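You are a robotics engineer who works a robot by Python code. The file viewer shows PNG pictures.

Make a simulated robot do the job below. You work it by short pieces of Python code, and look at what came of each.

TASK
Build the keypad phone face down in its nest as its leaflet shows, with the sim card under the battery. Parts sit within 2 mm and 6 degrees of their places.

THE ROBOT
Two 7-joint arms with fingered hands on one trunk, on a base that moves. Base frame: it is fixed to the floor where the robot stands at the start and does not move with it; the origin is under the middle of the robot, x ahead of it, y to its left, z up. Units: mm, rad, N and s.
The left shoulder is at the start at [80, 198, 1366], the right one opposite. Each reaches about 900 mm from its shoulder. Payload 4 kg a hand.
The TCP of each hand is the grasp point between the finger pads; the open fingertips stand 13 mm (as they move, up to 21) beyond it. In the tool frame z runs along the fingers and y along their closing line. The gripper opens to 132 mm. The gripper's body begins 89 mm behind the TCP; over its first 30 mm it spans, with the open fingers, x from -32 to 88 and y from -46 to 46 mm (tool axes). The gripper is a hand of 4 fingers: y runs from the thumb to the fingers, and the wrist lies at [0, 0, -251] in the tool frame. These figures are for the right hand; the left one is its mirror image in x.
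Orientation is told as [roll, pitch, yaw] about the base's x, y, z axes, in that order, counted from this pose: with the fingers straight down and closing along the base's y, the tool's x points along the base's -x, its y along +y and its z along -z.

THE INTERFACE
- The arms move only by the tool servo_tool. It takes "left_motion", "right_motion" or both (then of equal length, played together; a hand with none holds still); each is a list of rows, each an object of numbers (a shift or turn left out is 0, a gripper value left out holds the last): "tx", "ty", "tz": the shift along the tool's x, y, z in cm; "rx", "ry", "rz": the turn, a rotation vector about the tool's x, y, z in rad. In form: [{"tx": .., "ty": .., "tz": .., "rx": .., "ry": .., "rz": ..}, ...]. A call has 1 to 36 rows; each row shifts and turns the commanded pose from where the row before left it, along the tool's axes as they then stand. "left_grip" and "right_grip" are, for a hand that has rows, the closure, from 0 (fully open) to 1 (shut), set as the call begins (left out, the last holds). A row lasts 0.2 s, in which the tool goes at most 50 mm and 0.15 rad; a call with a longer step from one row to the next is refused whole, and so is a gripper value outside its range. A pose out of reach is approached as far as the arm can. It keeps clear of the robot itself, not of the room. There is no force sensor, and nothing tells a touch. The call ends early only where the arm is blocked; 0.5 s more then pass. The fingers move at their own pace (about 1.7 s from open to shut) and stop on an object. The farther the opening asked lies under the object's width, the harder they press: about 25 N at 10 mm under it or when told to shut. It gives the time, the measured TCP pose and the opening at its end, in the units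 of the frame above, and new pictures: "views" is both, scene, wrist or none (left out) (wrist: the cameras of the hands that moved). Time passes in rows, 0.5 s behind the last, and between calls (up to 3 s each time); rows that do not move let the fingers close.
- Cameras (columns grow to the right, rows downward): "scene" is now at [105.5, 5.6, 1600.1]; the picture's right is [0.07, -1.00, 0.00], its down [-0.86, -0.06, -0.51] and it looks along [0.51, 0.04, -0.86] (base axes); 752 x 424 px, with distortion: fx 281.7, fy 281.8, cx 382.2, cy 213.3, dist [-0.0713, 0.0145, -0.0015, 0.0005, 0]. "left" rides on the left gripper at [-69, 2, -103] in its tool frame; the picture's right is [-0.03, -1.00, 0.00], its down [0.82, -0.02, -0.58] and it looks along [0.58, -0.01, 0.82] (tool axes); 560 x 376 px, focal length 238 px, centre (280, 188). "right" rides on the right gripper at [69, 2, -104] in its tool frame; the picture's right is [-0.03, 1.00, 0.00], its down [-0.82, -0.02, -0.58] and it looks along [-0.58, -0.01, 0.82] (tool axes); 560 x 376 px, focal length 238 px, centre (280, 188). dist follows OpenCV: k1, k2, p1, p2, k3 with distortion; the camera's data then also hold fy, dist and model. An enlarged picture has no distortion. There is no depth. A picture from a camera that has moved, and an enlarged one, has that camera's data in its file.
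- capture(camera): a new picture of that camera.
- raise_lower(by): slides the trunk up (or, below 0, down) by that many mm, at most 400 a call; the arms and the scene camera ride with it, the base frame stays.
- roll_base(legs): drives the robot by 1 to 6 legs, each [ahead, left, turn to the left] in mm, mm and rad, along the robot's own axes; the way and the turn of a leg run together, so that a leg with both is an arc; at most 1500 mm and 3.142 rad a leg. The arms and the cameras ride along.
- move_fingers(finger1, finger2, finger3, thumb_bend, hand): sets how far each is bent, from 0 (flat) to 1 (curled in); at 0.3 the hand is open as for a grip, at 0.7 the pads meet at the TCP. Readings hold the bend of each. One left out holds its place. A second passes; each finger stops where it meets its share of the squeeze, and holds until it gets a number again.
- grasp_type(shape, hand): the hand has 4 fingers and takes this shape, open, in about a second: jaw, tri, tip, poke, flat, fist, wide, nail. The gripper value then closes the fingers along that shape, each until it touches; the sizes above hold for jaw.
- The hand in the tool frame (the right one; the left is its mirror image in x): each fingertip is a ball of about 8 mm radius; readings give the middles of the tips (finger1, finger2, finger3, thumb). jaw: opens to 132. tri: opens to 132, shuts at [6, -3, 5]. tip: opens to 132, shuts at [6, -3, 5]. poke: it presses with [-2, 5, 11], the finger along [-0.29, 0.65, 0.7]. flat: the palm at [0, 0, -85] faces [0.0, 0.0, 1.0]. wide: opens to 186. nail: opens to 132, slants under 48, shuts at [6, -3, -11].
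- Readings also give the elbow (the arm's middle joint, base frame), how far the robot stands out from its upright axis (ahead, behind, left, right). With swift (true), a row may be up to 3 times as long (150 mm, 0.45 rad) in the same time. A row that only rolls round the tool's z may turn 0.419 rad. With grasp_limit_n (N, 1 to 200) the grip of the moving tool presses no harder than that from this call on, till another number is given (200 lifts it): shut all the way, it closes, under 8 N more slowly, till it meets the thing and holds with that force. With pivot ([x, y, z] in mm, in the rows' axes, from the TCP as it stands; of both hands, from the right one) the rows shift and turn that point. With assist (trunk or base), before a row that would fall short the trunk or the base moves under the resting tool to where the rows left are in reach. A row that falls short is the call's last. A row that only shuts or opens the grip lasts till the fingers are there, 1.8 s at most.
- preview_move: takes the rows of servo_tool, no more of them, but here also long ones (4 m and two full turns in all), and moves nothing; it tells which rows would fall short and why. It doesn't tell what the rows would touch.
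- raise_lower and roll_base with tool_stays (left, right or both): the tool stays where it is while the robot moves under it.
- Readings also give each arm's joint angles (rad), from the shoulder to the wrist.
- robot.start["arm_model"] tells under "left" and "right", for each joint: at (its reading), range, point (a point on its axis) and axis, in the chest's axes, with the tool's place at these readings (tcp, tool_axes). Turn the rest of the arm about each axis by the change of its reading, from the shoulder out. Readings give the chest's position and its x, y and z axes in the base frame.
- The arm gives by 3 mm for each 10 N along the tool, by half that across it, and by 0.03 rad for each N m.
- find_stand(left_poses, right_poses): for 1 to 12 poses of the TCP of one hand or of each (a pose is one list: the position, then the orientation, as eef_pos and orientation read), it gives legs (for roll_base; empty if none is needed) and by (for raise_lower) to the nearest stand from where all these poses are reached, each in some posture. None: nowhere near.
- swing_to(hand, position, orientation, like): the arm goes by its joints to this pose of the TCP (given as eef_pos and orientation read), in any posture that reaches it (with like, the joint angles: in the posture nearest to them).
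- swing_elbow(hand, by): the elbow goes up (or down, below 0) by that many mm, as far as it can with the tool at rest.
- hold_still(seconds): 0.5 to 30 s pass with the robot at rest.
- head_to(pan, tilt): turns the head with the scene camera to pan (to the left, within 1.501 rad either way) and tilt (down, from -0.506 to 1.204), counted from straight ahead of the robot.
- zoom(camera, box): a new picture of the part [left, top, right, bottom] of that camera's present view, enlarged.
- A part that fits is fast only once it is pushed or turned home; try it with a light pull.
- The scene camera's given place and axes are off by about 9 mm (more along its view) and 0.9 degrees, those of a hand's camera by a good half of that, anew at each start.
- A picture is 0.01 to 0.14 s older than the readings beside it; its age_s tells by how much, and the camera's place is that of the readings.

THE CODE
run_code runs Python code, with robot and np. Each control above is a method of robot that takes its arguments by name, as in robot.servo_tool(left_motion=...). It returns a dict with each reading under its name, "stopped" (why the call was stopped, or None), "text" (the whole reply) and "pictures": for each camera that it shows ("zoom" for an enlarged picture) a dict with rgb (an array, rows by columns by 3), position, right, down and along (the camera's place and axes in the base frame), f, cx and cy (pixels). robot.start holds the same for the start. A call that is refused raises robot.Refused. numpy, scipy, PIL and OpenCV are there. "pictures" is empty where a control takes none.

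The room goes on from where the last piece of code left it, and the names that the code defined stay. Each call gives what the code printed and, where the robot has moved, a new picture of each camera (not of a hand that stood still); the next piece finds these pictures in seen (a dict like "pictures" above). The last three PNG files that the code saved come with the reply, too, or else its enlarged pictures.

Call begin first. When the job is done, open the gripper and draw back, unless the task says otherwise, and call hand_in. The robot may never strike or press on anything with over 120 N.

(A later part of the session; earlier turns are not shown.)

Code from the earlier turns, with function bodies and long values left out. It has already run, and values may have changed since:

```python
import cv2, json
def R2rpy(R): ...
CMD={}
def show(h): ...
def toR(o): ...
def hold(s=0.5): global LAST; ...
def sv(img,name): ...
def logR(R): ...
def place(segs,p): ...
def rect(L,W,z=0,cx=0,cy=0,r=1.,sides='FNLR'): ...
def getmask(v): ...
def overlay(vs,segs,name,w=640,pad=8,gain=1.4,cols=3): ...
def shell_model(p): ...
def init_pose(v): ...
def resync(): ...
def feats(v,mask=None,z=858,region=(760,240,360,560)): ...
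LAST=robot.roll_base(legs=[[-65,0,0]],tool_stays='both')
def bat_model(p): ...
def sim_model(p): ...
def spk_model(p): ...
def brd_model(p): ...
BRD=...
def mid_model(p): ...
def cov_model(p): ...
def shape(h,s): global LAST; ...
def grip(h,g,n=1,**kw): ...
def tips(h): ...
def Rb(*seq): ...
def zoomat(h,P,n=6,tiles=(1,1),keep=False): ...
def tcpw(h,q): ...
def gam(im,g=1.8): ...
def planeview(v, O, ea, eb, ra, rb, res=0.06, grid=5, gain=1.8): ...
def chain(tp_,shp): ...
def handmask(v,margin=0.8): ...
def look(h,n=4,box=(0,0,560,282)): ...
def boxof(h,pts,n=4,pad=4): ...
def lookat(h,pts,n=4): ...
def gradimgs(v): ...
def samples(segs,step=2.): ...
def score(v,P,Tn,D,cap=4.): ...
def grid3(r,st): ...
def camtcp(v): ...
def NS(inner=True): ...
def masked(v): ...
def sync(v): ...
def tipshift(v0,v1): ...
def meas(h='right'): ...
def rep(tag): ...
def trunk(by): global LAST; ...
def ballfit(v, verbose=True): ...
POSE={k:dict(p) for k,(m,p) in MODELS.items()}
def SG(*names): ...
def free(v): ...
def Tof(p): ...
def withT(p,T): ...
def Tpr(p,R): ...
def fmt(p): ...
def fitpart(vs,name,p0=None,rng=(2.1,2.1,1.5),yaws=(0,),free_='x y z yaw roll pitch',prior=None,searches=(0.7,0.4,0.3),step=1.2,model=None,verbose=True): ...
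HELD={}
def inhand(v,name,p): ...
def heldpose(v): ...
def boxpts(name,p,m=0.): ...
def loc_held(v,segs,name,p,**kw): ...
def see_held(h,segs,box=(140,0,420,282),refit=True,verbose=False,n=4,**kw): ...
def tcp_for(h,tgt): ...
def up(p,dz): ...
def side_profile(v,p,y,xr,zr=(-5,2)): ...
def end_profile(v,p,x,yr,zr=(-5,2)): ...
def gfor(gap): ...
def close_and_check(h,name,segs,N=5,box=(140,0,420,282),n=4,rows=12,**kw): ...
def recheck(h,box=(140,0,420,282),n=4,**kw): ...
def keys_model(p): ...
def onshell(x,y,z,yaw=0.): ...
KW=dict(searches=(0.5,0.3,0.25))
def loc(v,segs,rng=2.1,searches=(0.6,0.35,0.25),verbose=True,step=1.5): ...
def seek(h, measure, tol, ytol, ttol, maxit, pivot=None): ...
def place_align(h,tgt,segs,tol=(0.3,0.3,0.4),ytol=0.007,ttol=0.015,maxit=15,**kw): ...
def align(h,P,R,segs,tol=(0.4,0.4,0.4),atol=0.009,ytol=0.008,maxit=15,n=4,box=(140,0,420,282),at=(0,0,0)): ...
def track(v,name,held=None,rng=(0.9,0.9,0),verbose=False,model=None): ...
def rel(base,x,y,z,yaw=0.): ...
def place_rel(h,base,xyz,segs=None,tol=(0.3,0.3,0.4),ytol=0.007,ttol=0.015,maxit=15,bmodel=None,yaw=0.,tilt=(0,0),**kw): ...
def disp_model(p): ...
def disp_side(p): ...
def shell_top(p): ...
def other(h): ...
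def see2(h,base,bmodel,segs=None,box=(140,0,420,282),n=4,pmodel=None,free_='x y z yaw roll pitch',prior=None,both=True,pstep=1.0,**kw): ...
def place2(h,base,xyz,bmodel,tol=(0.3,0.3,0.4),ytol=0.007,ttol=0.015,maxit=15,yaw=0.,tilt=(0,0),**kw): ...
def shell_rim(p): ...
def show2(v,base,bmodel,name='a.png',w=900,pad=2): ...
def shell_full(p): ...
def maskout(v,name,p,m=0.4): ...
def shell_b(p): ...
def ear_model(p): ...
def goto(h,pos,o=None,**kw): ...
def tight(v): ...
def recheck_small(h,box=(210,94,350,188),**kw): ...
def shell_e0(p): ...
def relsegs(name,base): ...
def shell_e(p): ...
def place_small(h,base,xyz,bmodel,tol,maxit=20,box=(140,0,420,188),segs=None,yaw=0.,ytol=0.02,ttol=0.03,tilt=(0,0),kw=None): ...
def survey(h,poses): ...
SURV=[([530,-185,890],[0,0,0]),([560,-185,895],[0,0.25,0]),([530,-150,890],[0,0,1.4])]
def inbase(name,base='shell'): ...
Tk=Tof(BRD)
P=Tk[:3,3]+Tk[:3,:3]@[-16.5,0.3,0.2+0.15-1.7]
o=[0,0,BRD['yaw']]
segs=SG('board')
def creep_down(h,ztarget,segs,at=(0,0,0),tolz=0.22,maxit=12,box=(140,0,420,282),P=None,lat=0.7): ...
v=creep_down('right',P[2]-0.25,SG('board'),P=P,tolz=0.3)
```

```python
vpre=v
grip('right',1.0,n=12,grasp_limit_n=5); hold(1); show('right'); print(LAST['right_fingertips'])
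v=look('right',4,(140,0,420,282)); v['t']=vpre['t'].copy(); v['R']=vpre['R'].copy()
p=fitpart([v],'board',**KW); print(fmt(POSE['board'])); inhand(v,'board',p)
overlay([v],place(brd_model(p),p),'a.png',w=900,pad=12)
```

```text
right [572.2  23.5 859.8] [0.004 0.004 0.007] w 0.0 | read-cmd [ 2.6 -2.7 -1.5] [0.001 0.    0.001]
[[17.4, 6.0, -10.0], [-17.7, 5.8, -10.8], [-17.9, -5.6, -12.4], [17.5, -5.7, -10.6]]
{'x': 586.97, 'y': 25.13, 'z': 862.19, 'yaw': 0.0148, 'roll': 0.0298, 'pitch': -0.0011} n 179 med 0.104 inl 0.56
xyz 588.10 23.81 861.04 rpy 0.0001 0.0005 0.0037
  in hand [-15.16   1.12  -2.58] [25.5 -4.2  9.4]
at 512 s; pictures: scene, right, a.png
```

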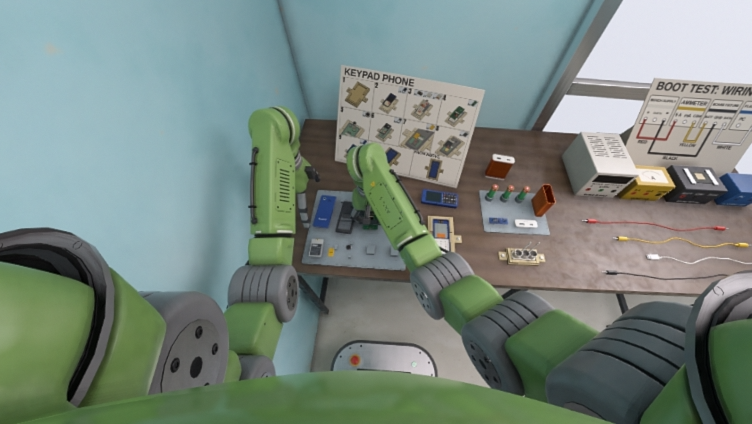

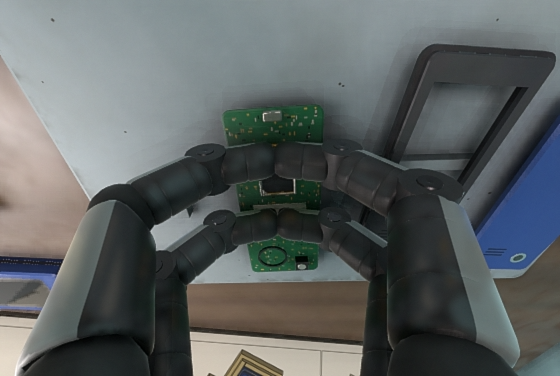

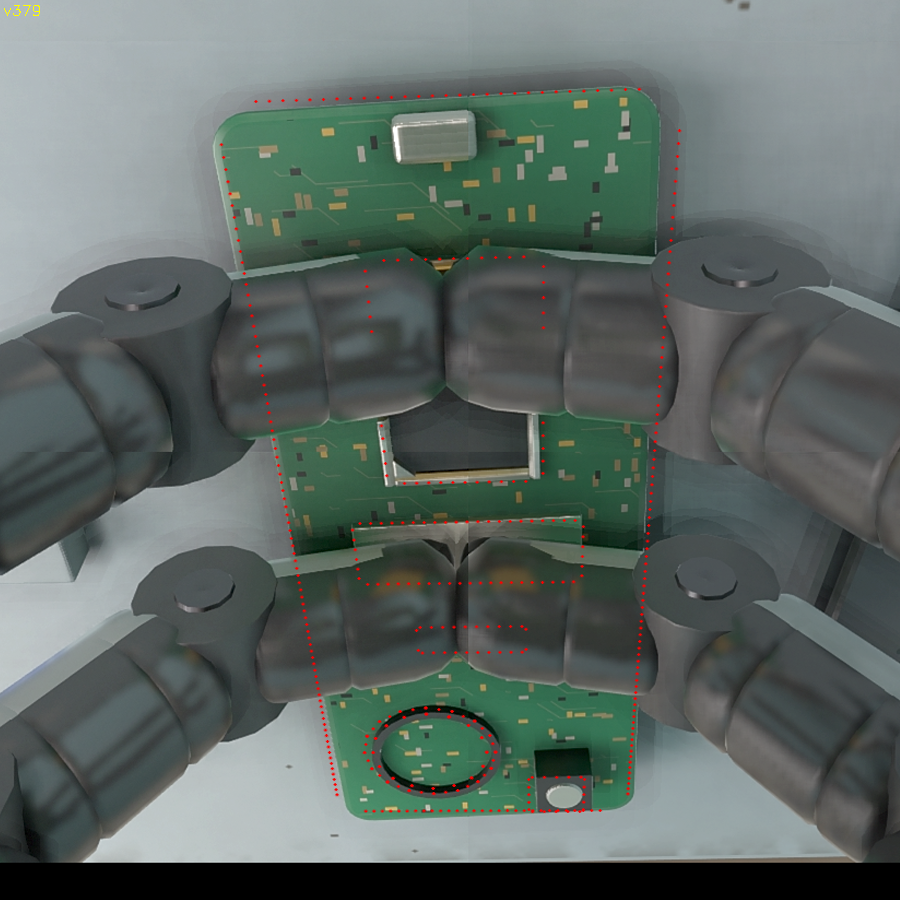

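```python
HELD.pop('right',None)
goto('right',CMD['right'][0]+[0,0,3],step=1.5,quiet=True); hold()
u=look('right',4,(140,0,420,282)); sv(masked(u),'b.png')
goto('right',CMD['right'][0]+[0,0,14],step=4,quiet=True); grip('right',gfor(52)); hold()
vs=[]
for P_,o in [([580,24,880],[0,0,0]),([600,10,890],[0,0.2,0.5])]:
    goto('right',P_,o,quiet=True); hold(); u=look('right',4,(140,0,560,282)); loc(u,SG('mid','cov')); vs.append(u)
p=fitpart(vs,'board',rng=(2.1,2.1,0.3),yaws=np.arange(0,0.09,0.01)); print(fmt(POSE['board']))
overlay(vs,place(brd_model(p),p),'a.png',w=800,pad=12)
```

```text
right 381 TCP [581.33  21.13 878.03] [-0.0055, -0.006, -0.0022] vs cmd [ 1.33 -2.87 -1.97] n 315 med 0.013 inl 0.95 drot [-0.1 -0.2  0.7]
right 382 TCP [600.36   7.09 888.35] [-0.0042, 0.1966, 0.4963] vs cmd [ 0.36 -2.91 -1.65] n 157 med 0.016 inl 0.9 drot [ 0.2 -0.2  0.7]
{'x': 587.72, 'y': 25.06, 'z': 861.09, 'yaw': 0.0411, 'roll': 0.0006, 'pitch': -0.0011} n 829 med 0.038 inl 0.86
xyz 588.10 23.81 861.04 rpy 0.0001 0.0005 0.0037
at 520 s; pictures: scene, right, b.png, a.png
```

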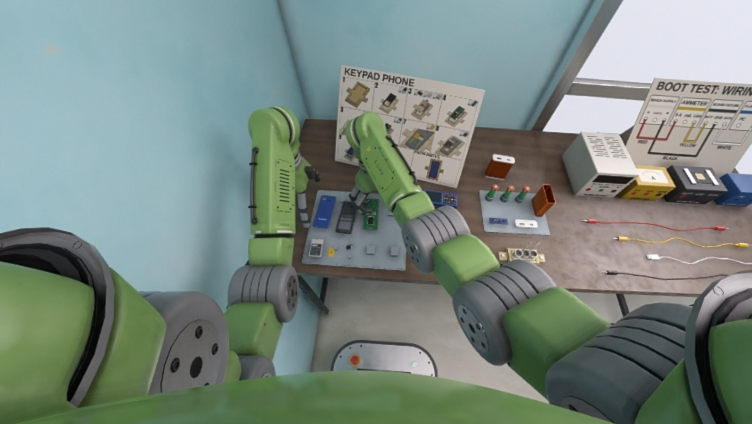

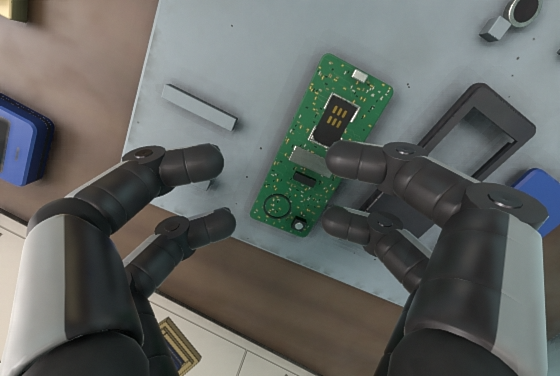

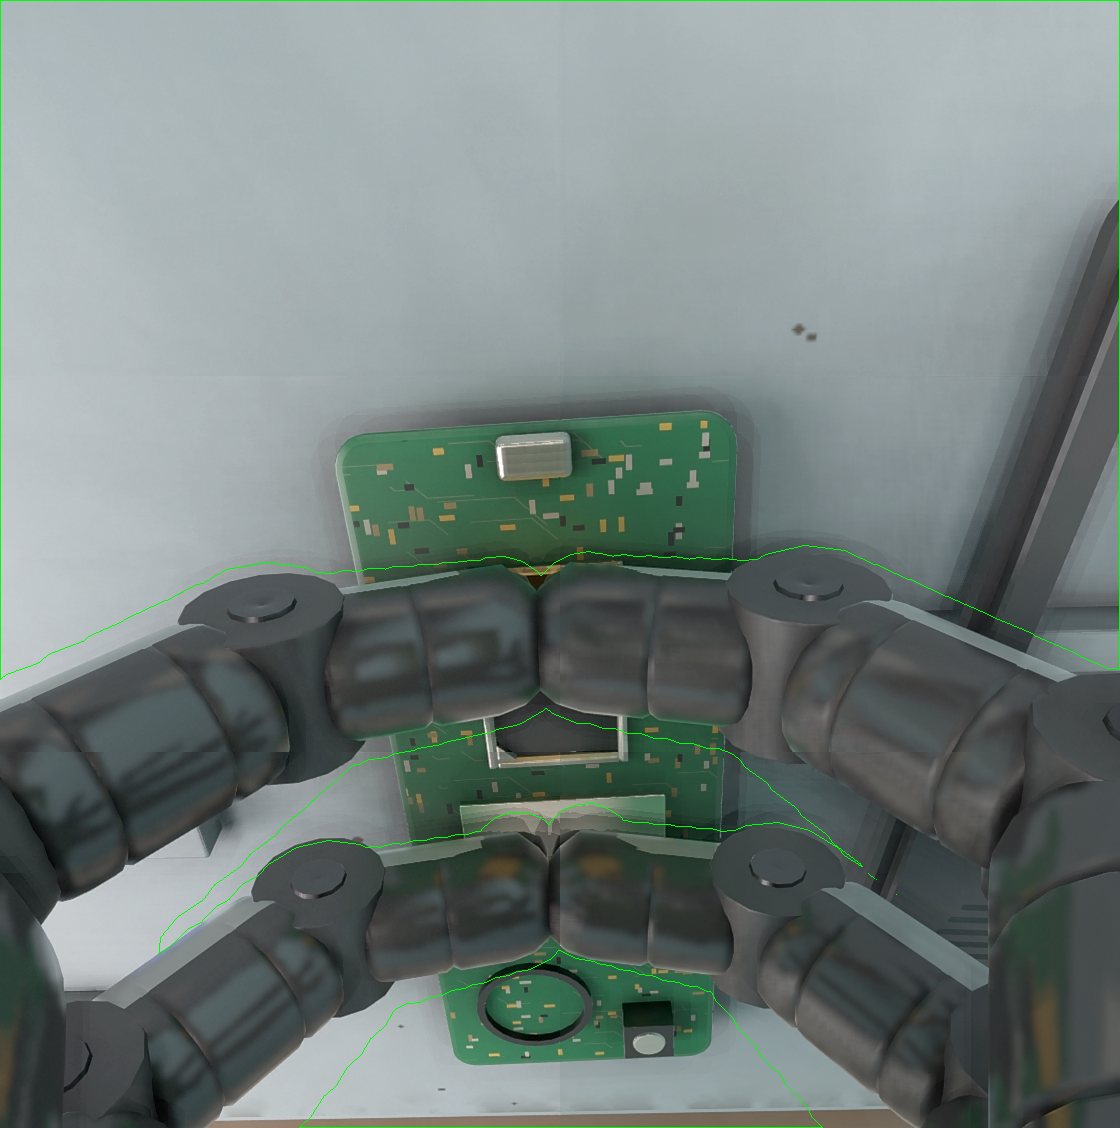

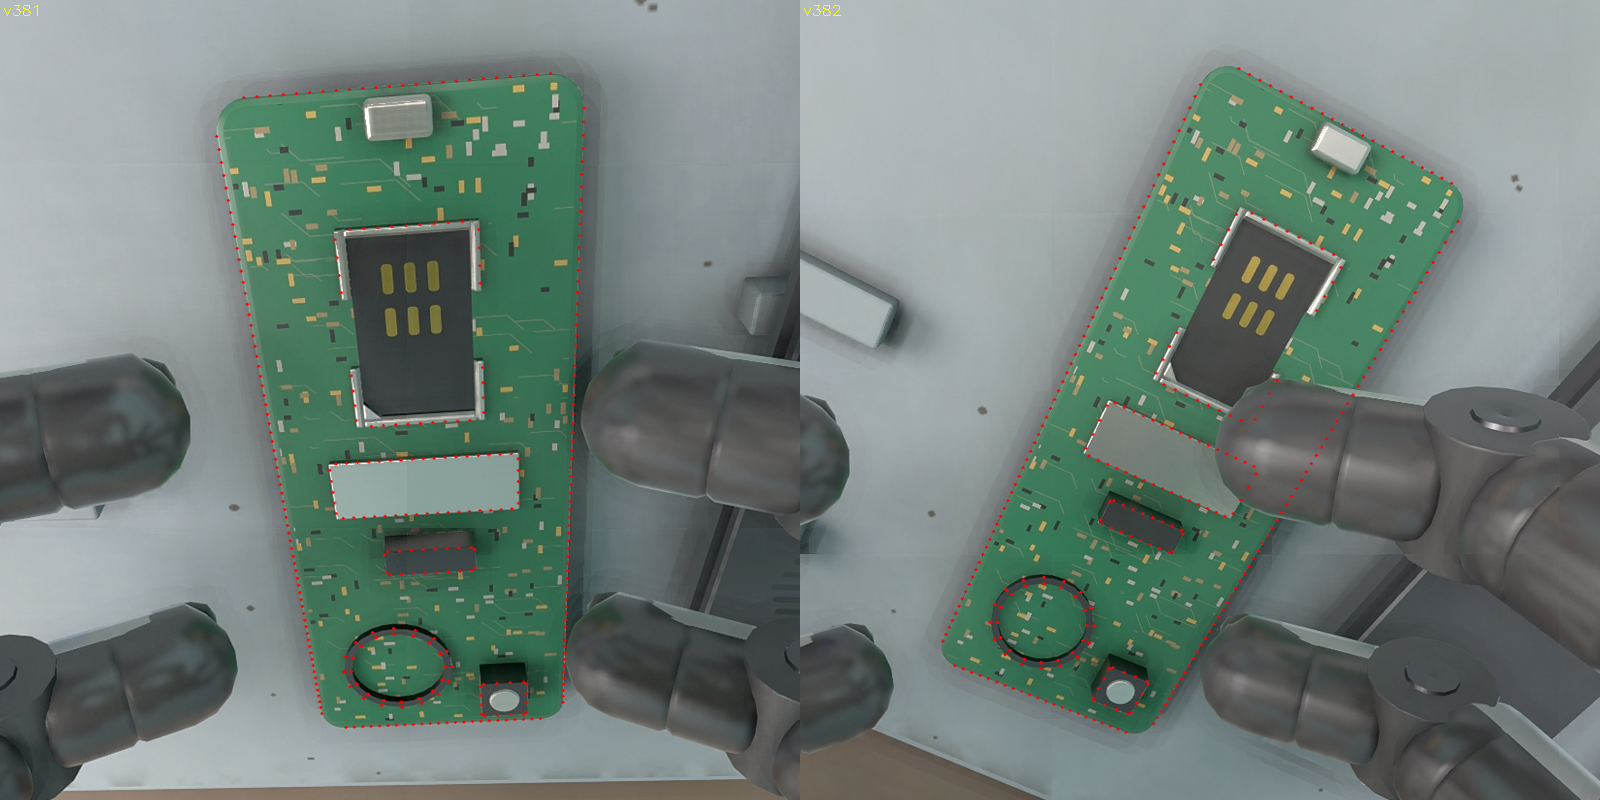

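```python
POSE['board']=p
a=dict(vpre); b=dict(v)
for u_ in (a,b): u_.pop('gx',None); u_['t0']=vpre['t'].copy(); u_['R0']=vpre['R'].copy(); loc(u_,SG('mid'))
q=fitpart([b],'board',rng=(0.9,0.9,0.9),**KW)
sv(np.hstack([gam(a['img'][480:960,260:860],1.6),gam(b['img'][480:960,260:860],1.6)]).repeat(1,0),'tmp.png')
sv(cv2.resize(np.hstack([gam(a['img'][500:950,330:800],1.7),gam(b['img'][500:950,330:800],1.7)]),None,fx=2,fy=2,interpolation=cv2.INTER_CUBIC),'tmp.png')
```

```text
right 378 TCP [571.83  23.97 859.61] [0.0043, 0.003, 0.0058] vs cmd [ 2.26 -2.22 -1.66] n 30 med 0.025 inl 1.0 drot [-0.2  0.2 -0.3]
right 379 TCP [571.84  24.05 859.89] [0.0044, 0.0032, 0.0055] vs cmd [ 2.27 -2.14 -1.38] n 36 med 0.022 inl 1.0 drot [-0.1  0.1 -0. ]
{'x': 588.99, 'y': 25.12, 'z': 860.91, 'yaw': 0.0395, 'roll': 0.0009, 'pitch': -0.017} n 259 med 0.054 inl 0.72
at 520 s; pictures: tmp.png
```

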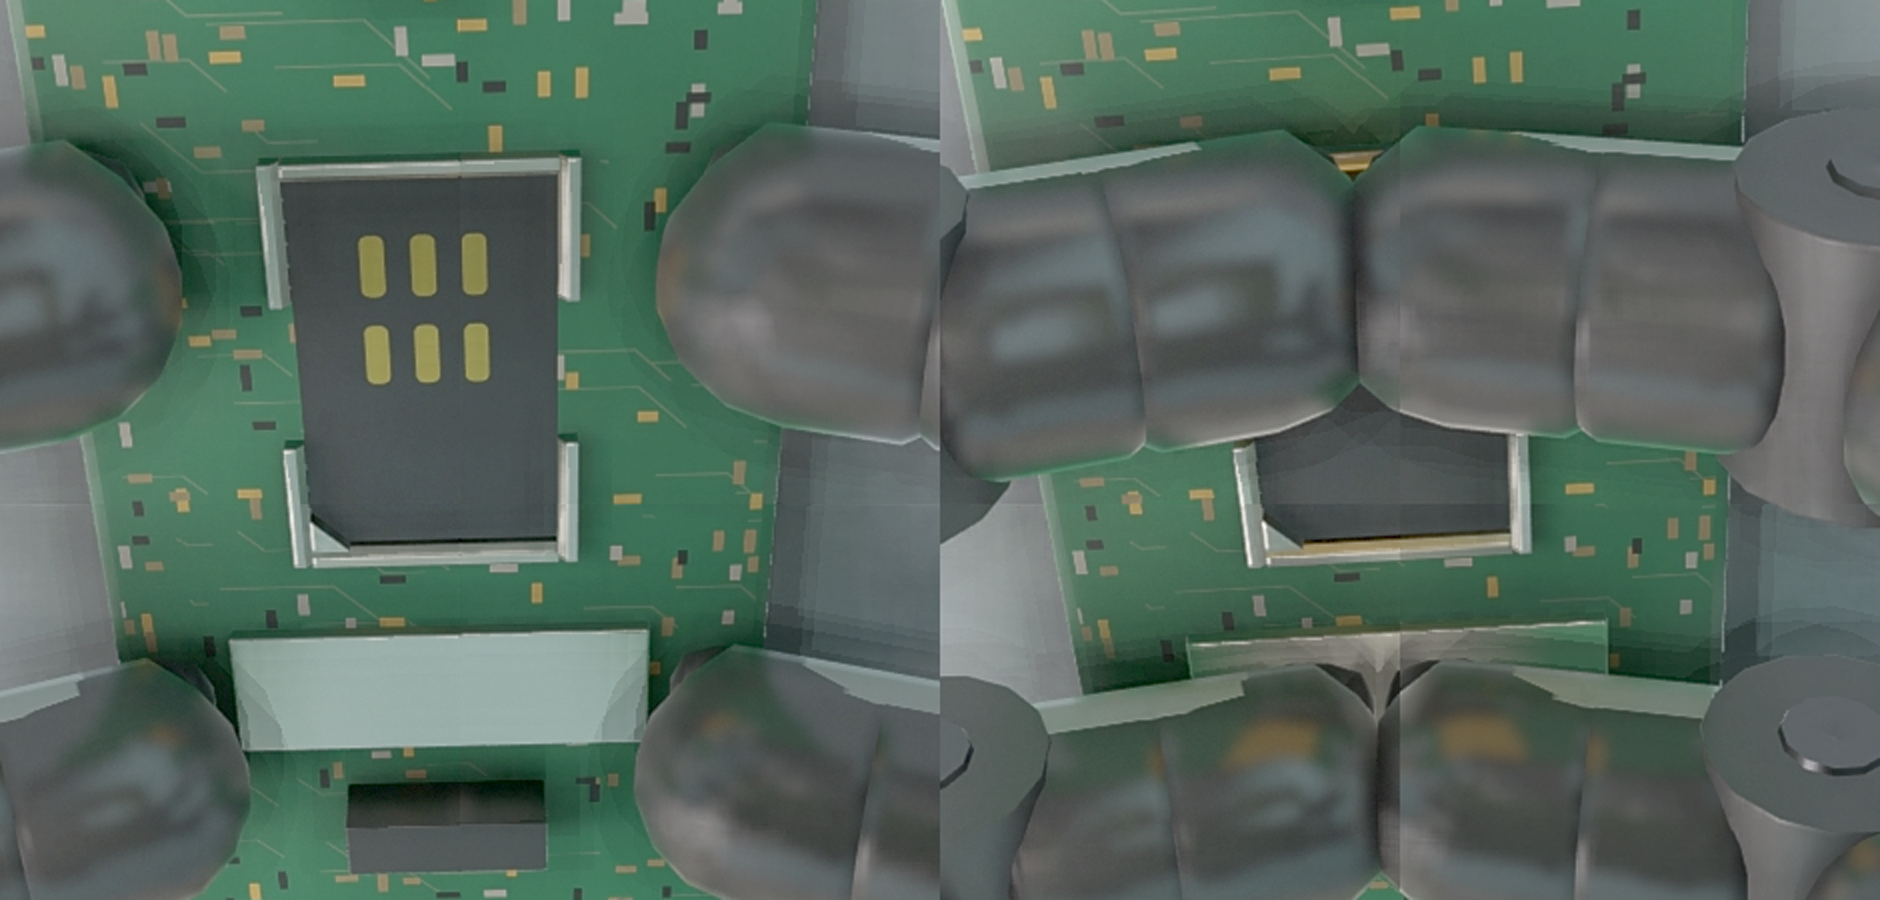

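```python
POSE['board'].update(roll=0,pitch=0); BRD=POSE['board']
FAR=np.array([-18.3,-0.2,-1.7])
grip('right',gfor(14+5.5))
Tk=Tof(BRD); Pn=Tk[:3,3]+Tk[:3,:3]@[BRD['xb'],0,BRD['hb']-2.1]; o=[0,0,BRD['yaw']]; P=Pn-toR(o)@FAR
goto('right',P+[0,0,20],o,quiet=True); goto('right',P+[0,0,9],o,step=5); hold()
segs=SG('board')
v=align('right',Pn+[0,0,7],o,segs,tol=(0.7,0.7,0.9),atol=0.01,at=FAR)
if v['ok']: v=align('right',Pn,o,segs,tol=(0.6,0.5,0.35),atol=0.01,at=FAR)
print(v['ok']); overlay([v],segs,'a.png',w=800,pad=8)
```

```text
right [583.2  23.4 868.9] [-0.007 -0.002  0.041] w 11.2 | read-cmd [ 1.1 -1.6 -2. ] [-0.007 -0.002 -0.   ]
  0 err [-1.08  1.64  0.05] [6.2 3.7 1.3] inl 0.87
  1 err [ 0.41  0.18 -0.4 ] [-2.7  1.4  1.7] inl 0.85
  0 err [ 0.42  0.18 -7.4 ] [-2.7  1.4  1.6] inl 0.85
  1 err [-0.72  1.06  0.04] [-1.3  2.   1.7] inl 0.86
  2 err [-0.73  1.04  0.  ] [-1.3  2.   1.8] inl 0.86
  3 err [-0.52 -0.1  -1.06] [ 0.7 -7.6  1.8] inl 0.88
  4 err [ 0.37  0.18 -0.33] [ 1.4 -0.3  1.5] inl 0.85
True
at 529 s; pictures: scene, right, a.png
```

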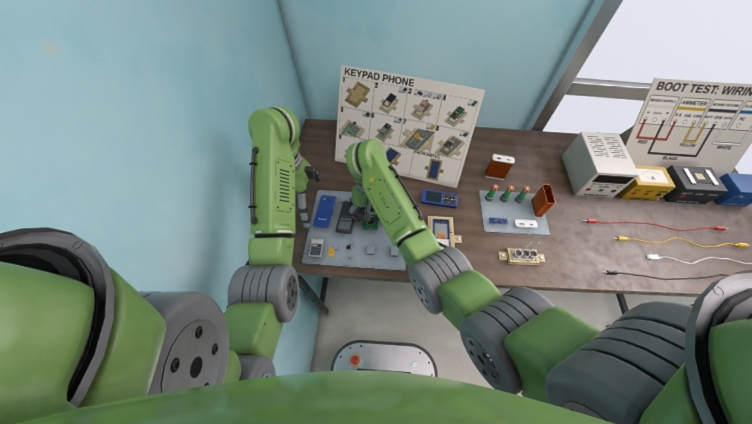

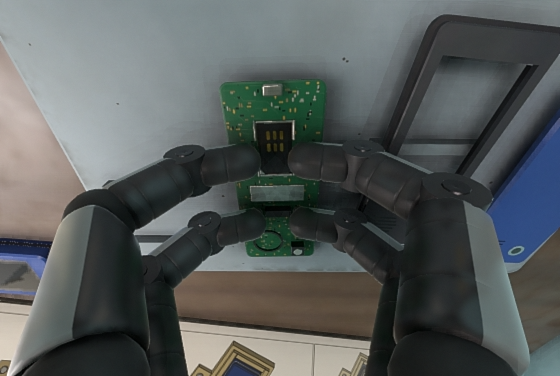

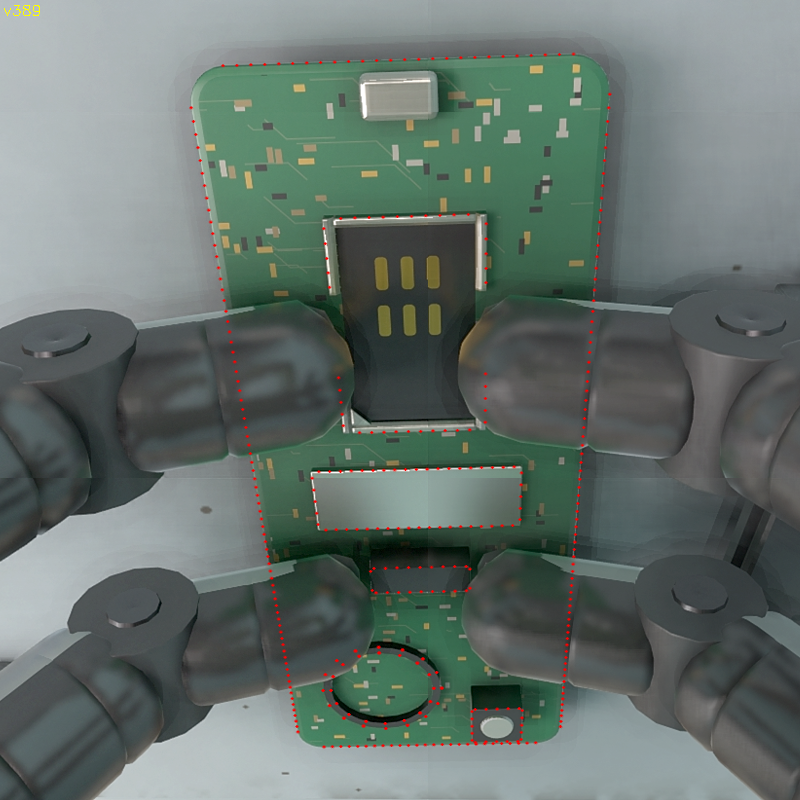

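```python
vpre=v
grip('right',1.0,n=10,grasp_limit_n=6); hold(1); show('right'); print(LAST['right_fingertips'])
v=look('right',4,(140,0,420,282)); v['t']=vpre['t'].copy(); v['R']=vpre['R'].copy()
p=fitpart([v],'board',rng=(1.2,1.2,0.6),**KW); print(fmt(POSE['board'])); inhand(v,'board',p)
overlay([v],place(brd_model(p),p),'a.png',w=800,pad=8)
```

```text
right [583.4  23.6 862.3] [-0.001  0.001  0.042] w 2.6 | read-cmd [ 2.9 -4.1 -1.2] [-0.004 -0.004 -0.004]
[[17.9, 6.0, -11.7], [-18.1, 11.6, -10.6], [-17.6, -12.9, -10.3], [17.9, -6.9, -12.1]]
{'x': 587.71, 'y': 24.65, 'z': 861.0, 'yaw': 0.037, 'roll': 0.0079, 'pitch': -0.004} n 301 med 0.035 inl 0.87
xyz 587.72 25.06 861.09 rpy 0.0000 0.0000 0.0411
  in hand [-6.01 -0.47  1.23] [ 9.3 -4.4 -2.6]
at 533 s; pictures: scene, right, a.png
```

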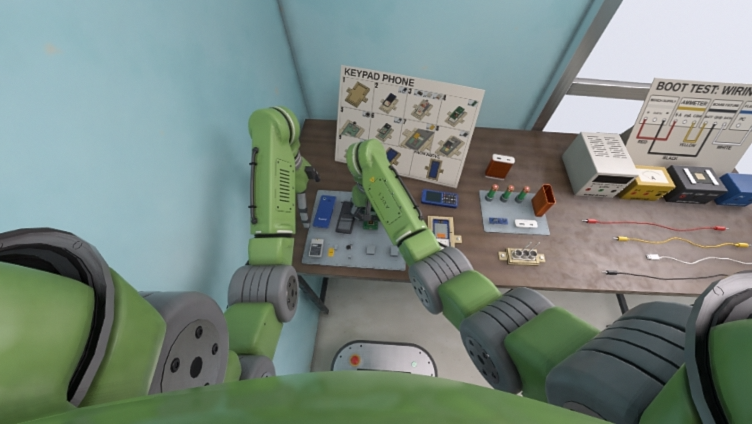

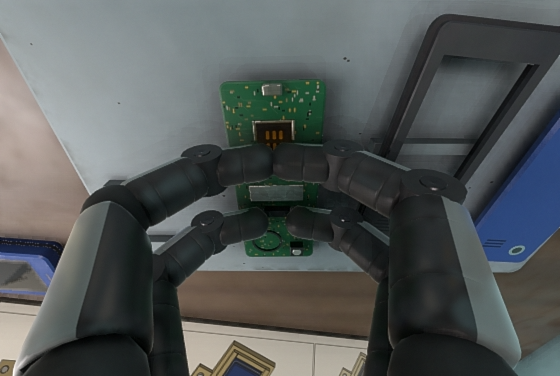

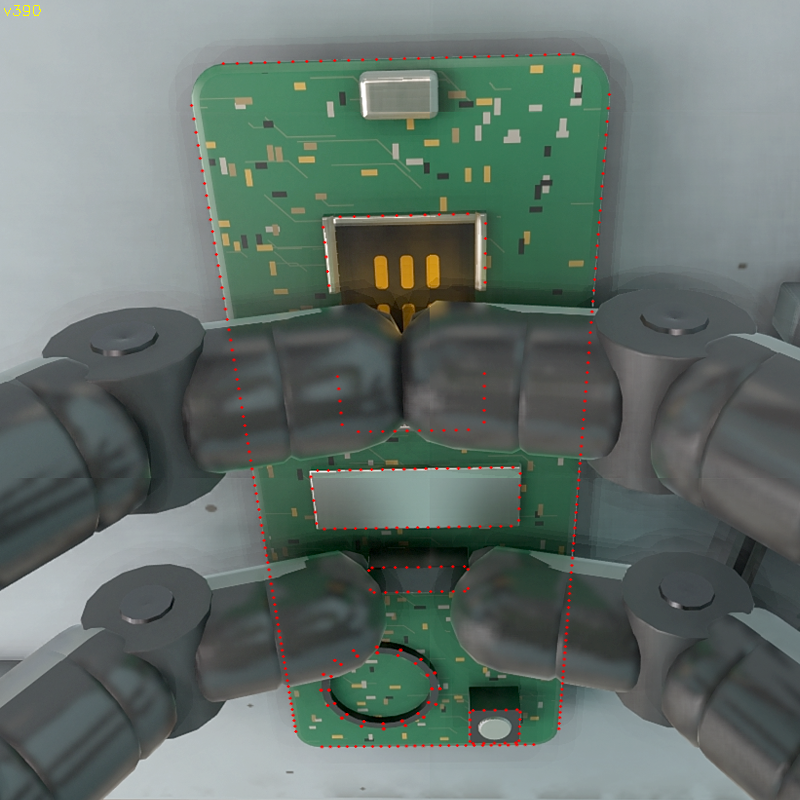

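```python
goto('right',CMD['right'][0]+[0,0,5],step=1.5,quiet=True); hold()
v,p=recheck('right',rng=(0.9,0.9,1.5),**KW)
hold(3); v,p=recheck('right',**KW)
overlay([v],place(brd_model(p),p),'a.png',w=700,pad=8)
```

```text
{'x': 588.49, 'y': 24.24, 'z': 864.62, 'yaw': 0.0382, 'roll': 0.0084, 'pitch': -0.0074} n 303 med 0.03 inl 0.89
  in hand [-6.   -0.46  1.24] [ 9.4 -8.1 -2.7]
{'x': 588.51, 'y': 24.22, 'z': 864.58, 'yaw': 0.0385, 'roll': 0.0087, 'pitch': -0.008} n 302 med 0.03 inl 0.88
  in hand [-6.02 -0.47  1.28] [ 9.8 -8.6 -2.3]
at 538 s; pictures: scene, right, a.png
```

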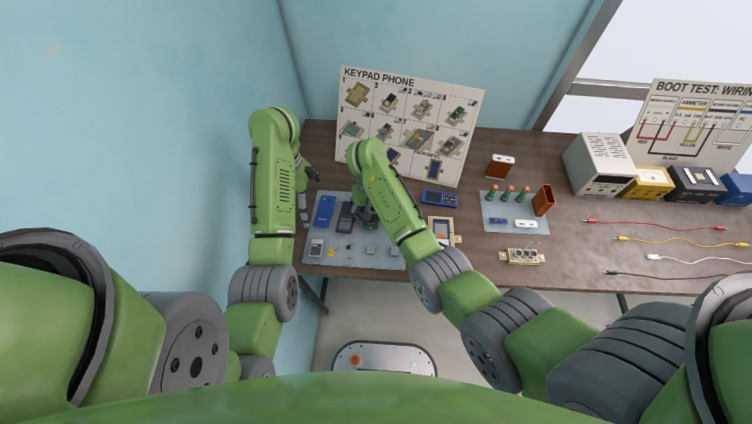

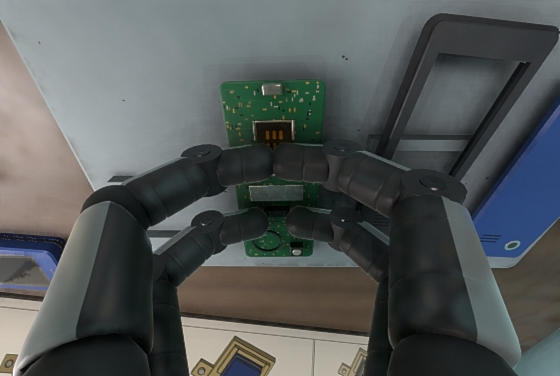

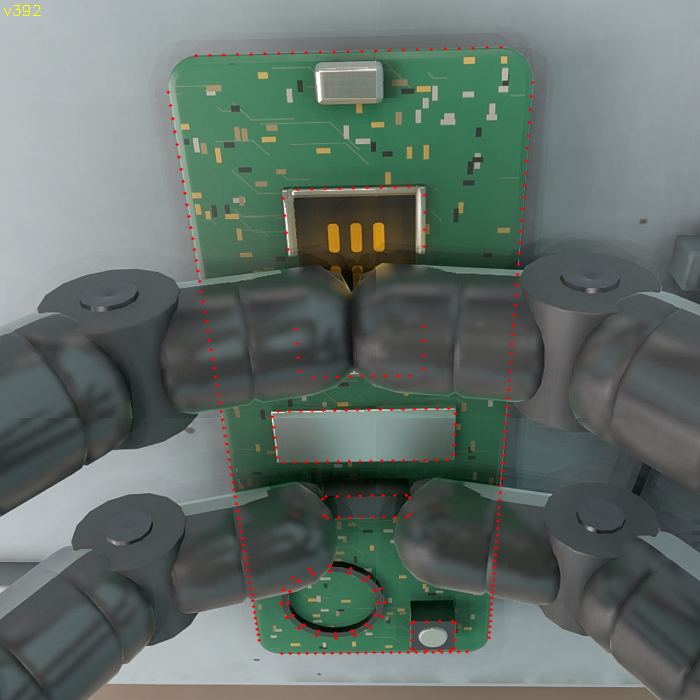

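```python
goto('right',CMD['right'][0]+[0,0,26],step=5,quiet=True); hold()
TGT=rel('shell',0,0,3.85)
P,R=tcp_for('right',up(TGT,28)); goto('right',P,R,step=7,astep=0.03); hold(); v,p=recheck('right',**KW)
goto('left',[540,60,940],Rb(('z',1.57),('x',-0.2)),quiet=True); goto('left',[527,-45,905],Rb(('z',1.57),('x',-0.45)),quiet=True)
P,R=tcp_for('right',up(TGT,10)); goto('right',P,R,step=5); hold()
def shell_rim(p): return rect(p['L'],p['W'],p['h'],r=6)+rect(p['L2'],p['W2'],p['h'],r=5)
v,p=place2('right','shell',(0,0,9.6),shell_rim,tol=(0.35,0.35,0.7),ytol=0.005,ttol=0.012,maxit=15,pstep=1.5)
show2(v,'shell',shell_rim,w=900)
```

```text
right [ 516.7 -189.1  891.3] [-0.012  0.001 -0.004] w 2.6 | read-cmd [-1.5 -5.5 -1.5] [-0.002 -0.008 -0.007]
{'x': 522.81, 'y': -189.52, 'z': 889.56, 'yaw': -0.0049, 'roll': -0.0039, 'pitch': -0.0195} n 303 med 0.036 inl 0.86
  in hand [-6.06 -0.45  1.38] [  7.9 -19.5  -0.8]
right [ 518.9 -186.3  872.6] [-0.007  0.015 -0.005] w 2.6 | read-cmd [ 0.7 -2.7 -2.4] [ 0.001 -0.005 -0.006]
  0 err [-0.28  3.4  -2.01] [-4.6  5.4  5.4] inl 0.99 [ 0.01 -0.03 -0.02] [ 1.58 -0.66 -0.22]
  1 err [-0.51  0.08 -0.24] [ 6.2 -1.9 -1.5] inl 0.98 [-0.04  0.01  0.06] [-2.08 -0.48 -0.94]
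  2 err [-0.47  0.08 -0.13] [ 5.8 -2.3 -1.7] inl 0.96 [-0.   -0.   -0.01] [0.34 0.06 0.05]
  3 err [0.76 0.15 0.64] [-3.5 -3.9 -2.7] inl 0.96 [ 0.04  0.02 -0.09] [ 0.4  -1.99  0.94]
  4 err [-0.33  0.27  0.31] [-3.8 -4.8 -1.7] inl 0.95 [-0.01 -0.04  0.07] [ 0.23  1.08 -0.91]
True xyz 524.62 -184.38 868.94 rpy 0.0038 0.0048 0.0018 | base xyz 524.29 -184.11 859.65 rpy 0.0000 0.0000 0.0001
at 557 s; pictures: scene, right, left, a.png
```

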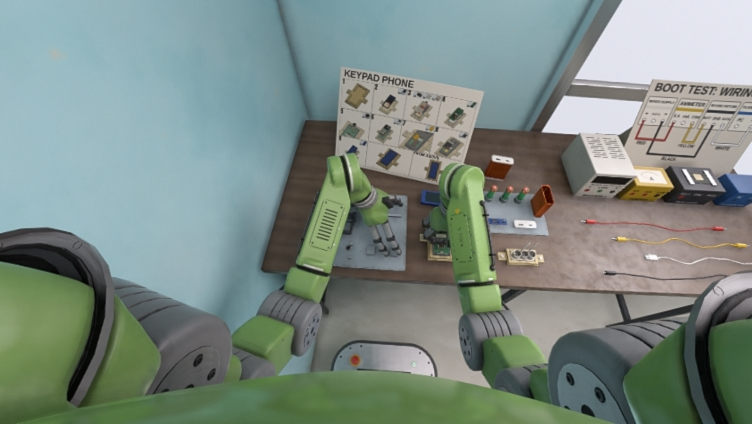

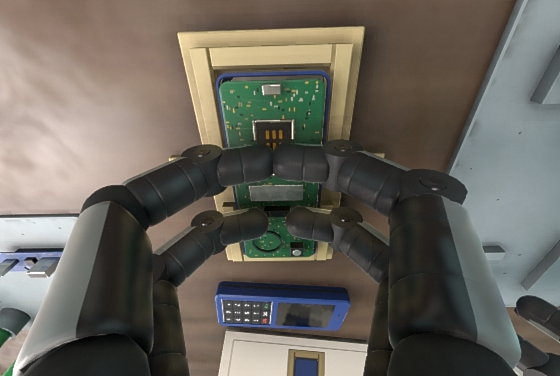

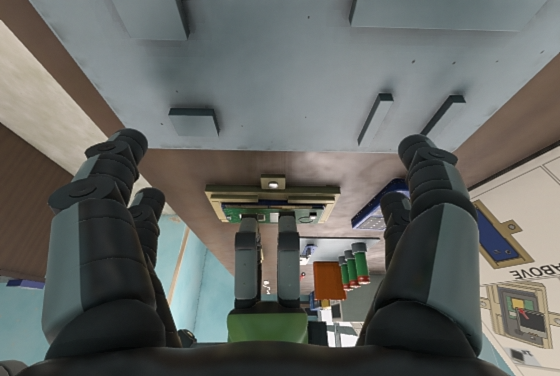

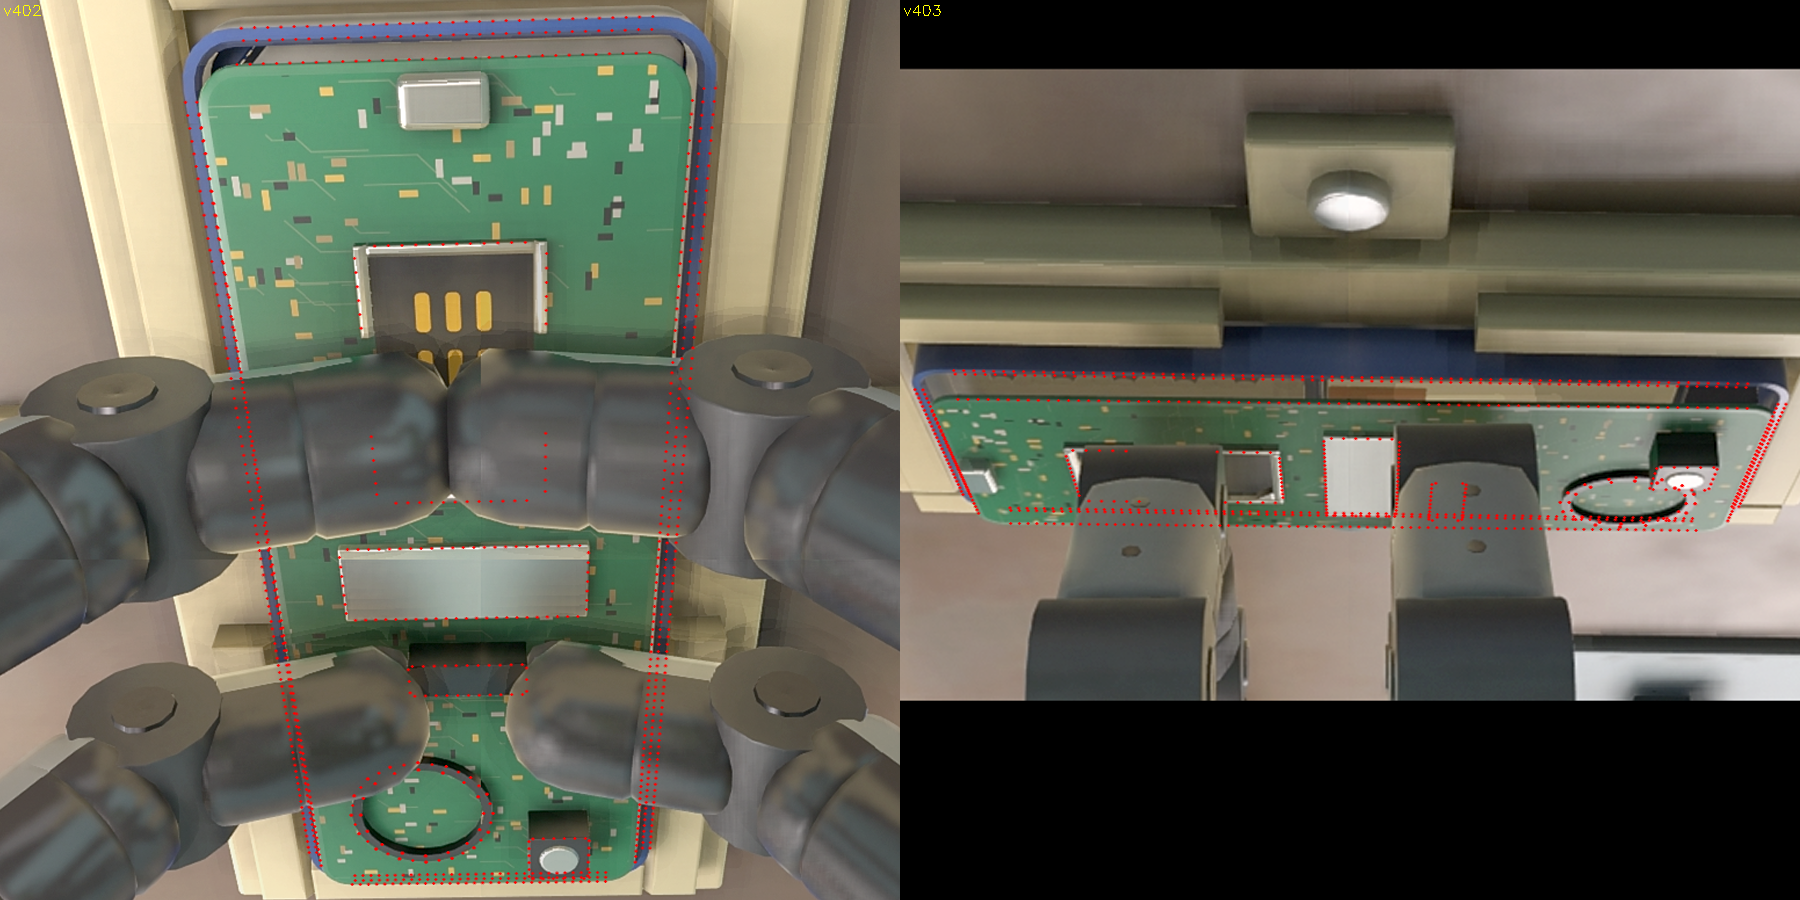

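```python
def step_rel(h,base,xyz,bmodel,v,p,g=0.7,**kw):
    t=rel(base,*xyz); e=Tof(t)[:3,3]-Tof(p)[:3,3]
    goto(h,CMD[h][0]+e*[g,g,1],step=1.0,quiet=True,settle=3)
    v,p=see2(h,base,bmodel,**kw); T=np.linalg.inv(Tof(POSE[base]))@Tof(p)
    print('in base',T[:3,3].round(2),(logR(T[:3,:3])*1e3).round(1),'slip',v['slip'][0].round(2),(v['slip'][1]*1e3).round(1)); return v,p
v,p=step_rel('right','shell',(-0.1,-0.1,6.3),shell_rim,v,p,pstep=1.5)
if np.abs(v['slip'][1]).max()<0.012:
    v,p=step_rel('right','shell',(-0.1,-0.1,4.5),shell_rim,v,p,pstep=1.5)
show2(v,'shell',shell_rim,w=800)
```

```text
in base [-0.3  -0.49  6.51] [0.6 5.5 1.9] slip [-0.07 -0.05  0.03] [-2.5  1.   0.2]
in base [-0.42  0.07  5.19] [5.1 6.3 1.8] slip [-0.02 -0.01 -0.03] [3.8 0.6 0. ]
at 560 s; pictures: scene, right, a.png
```

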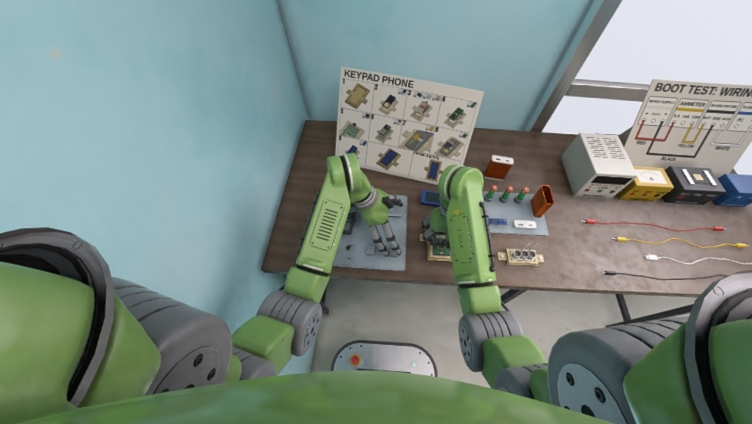

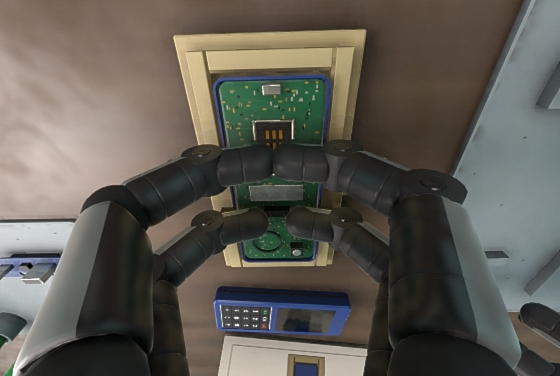

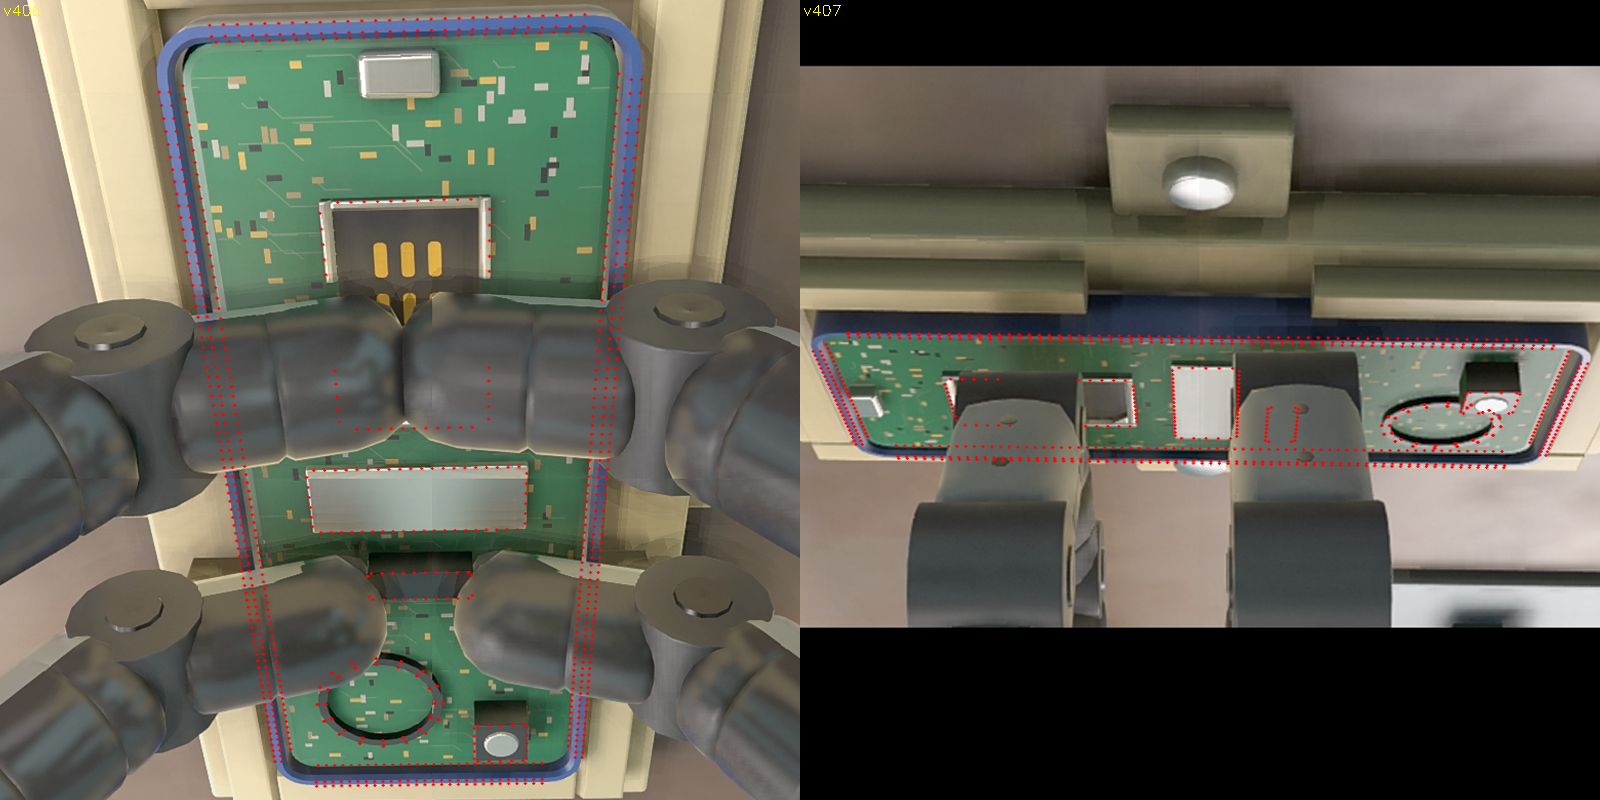

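```python
grip('right',gfor(14+6),n=5); hold(); HELD.pop('right')
goto('right',CMD['right'][0]+[0,0,10],step=3,quiet=True); goto('right',CMD['right'][0]+[0,0,15],quiet=True); grip('right',gfor(52))
w=lookat('left',SG('nest'),5); loc(w,SG('nesto'))
vs=survey('right',SURV[:2])
POSE['shell']=fitpart(vs,'shell',rng=(0.6,0.6,0),free_='x y yaw',model=shell_rim,searches=(0.4,0.3,0.25))
POSE['board']=fitpart(vs+[w],'board',dict(BRD,**rel('shell',-0.3,0,3.9)),rng=(0.6,0.6,1.2),**KW); inbase('board')
overlay(vs+[w],SG('board'),'a.png',w=640,pad=6)
```

```text
left 408 TCP [525.51 -43.29 906.99] [-0.0011, 0.4516, 1.5718] vs cmd [-1.49  1.71  1.99] n 372 med 0.085 inl 0.64 drot [ 1.3 -0.5  1.1]
right 409 TCP [ 531.21 -189.05  887.89] [-0.0006, -0.0034, -0.0051] vs cmd [ 1.21 -4.05 -2.11] n 329 med 0.02 inl 0.98 drot [ 1.9 -0.2 -0.9]
right 410 TCP [ 560.63 -189.22  892.57] [-0.0037, 0.246, -0.0059] vs cmd [ 0.63 -4.22 -2.43] n 286 med 0.013 inl 1.0 drot [-0.2 -0.8  0.2]
{'x': 524.25, 'y': -184.07, 'yaw': -0.0002} n 757 med 0.029 inl 0.9
{'x': 523.88, 'y': -183.63, 'z': 863.0, 'yaw': -0.0017, 'roll': -0.0086, 'pitch': 0.0002} n 1171 med 0.048 inl 0.74
board in shell: [-0.37  0.44  3.35] deg [-0.49  0.01 -0.09]
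at 568 s; pictures: scene, right, a.png
```

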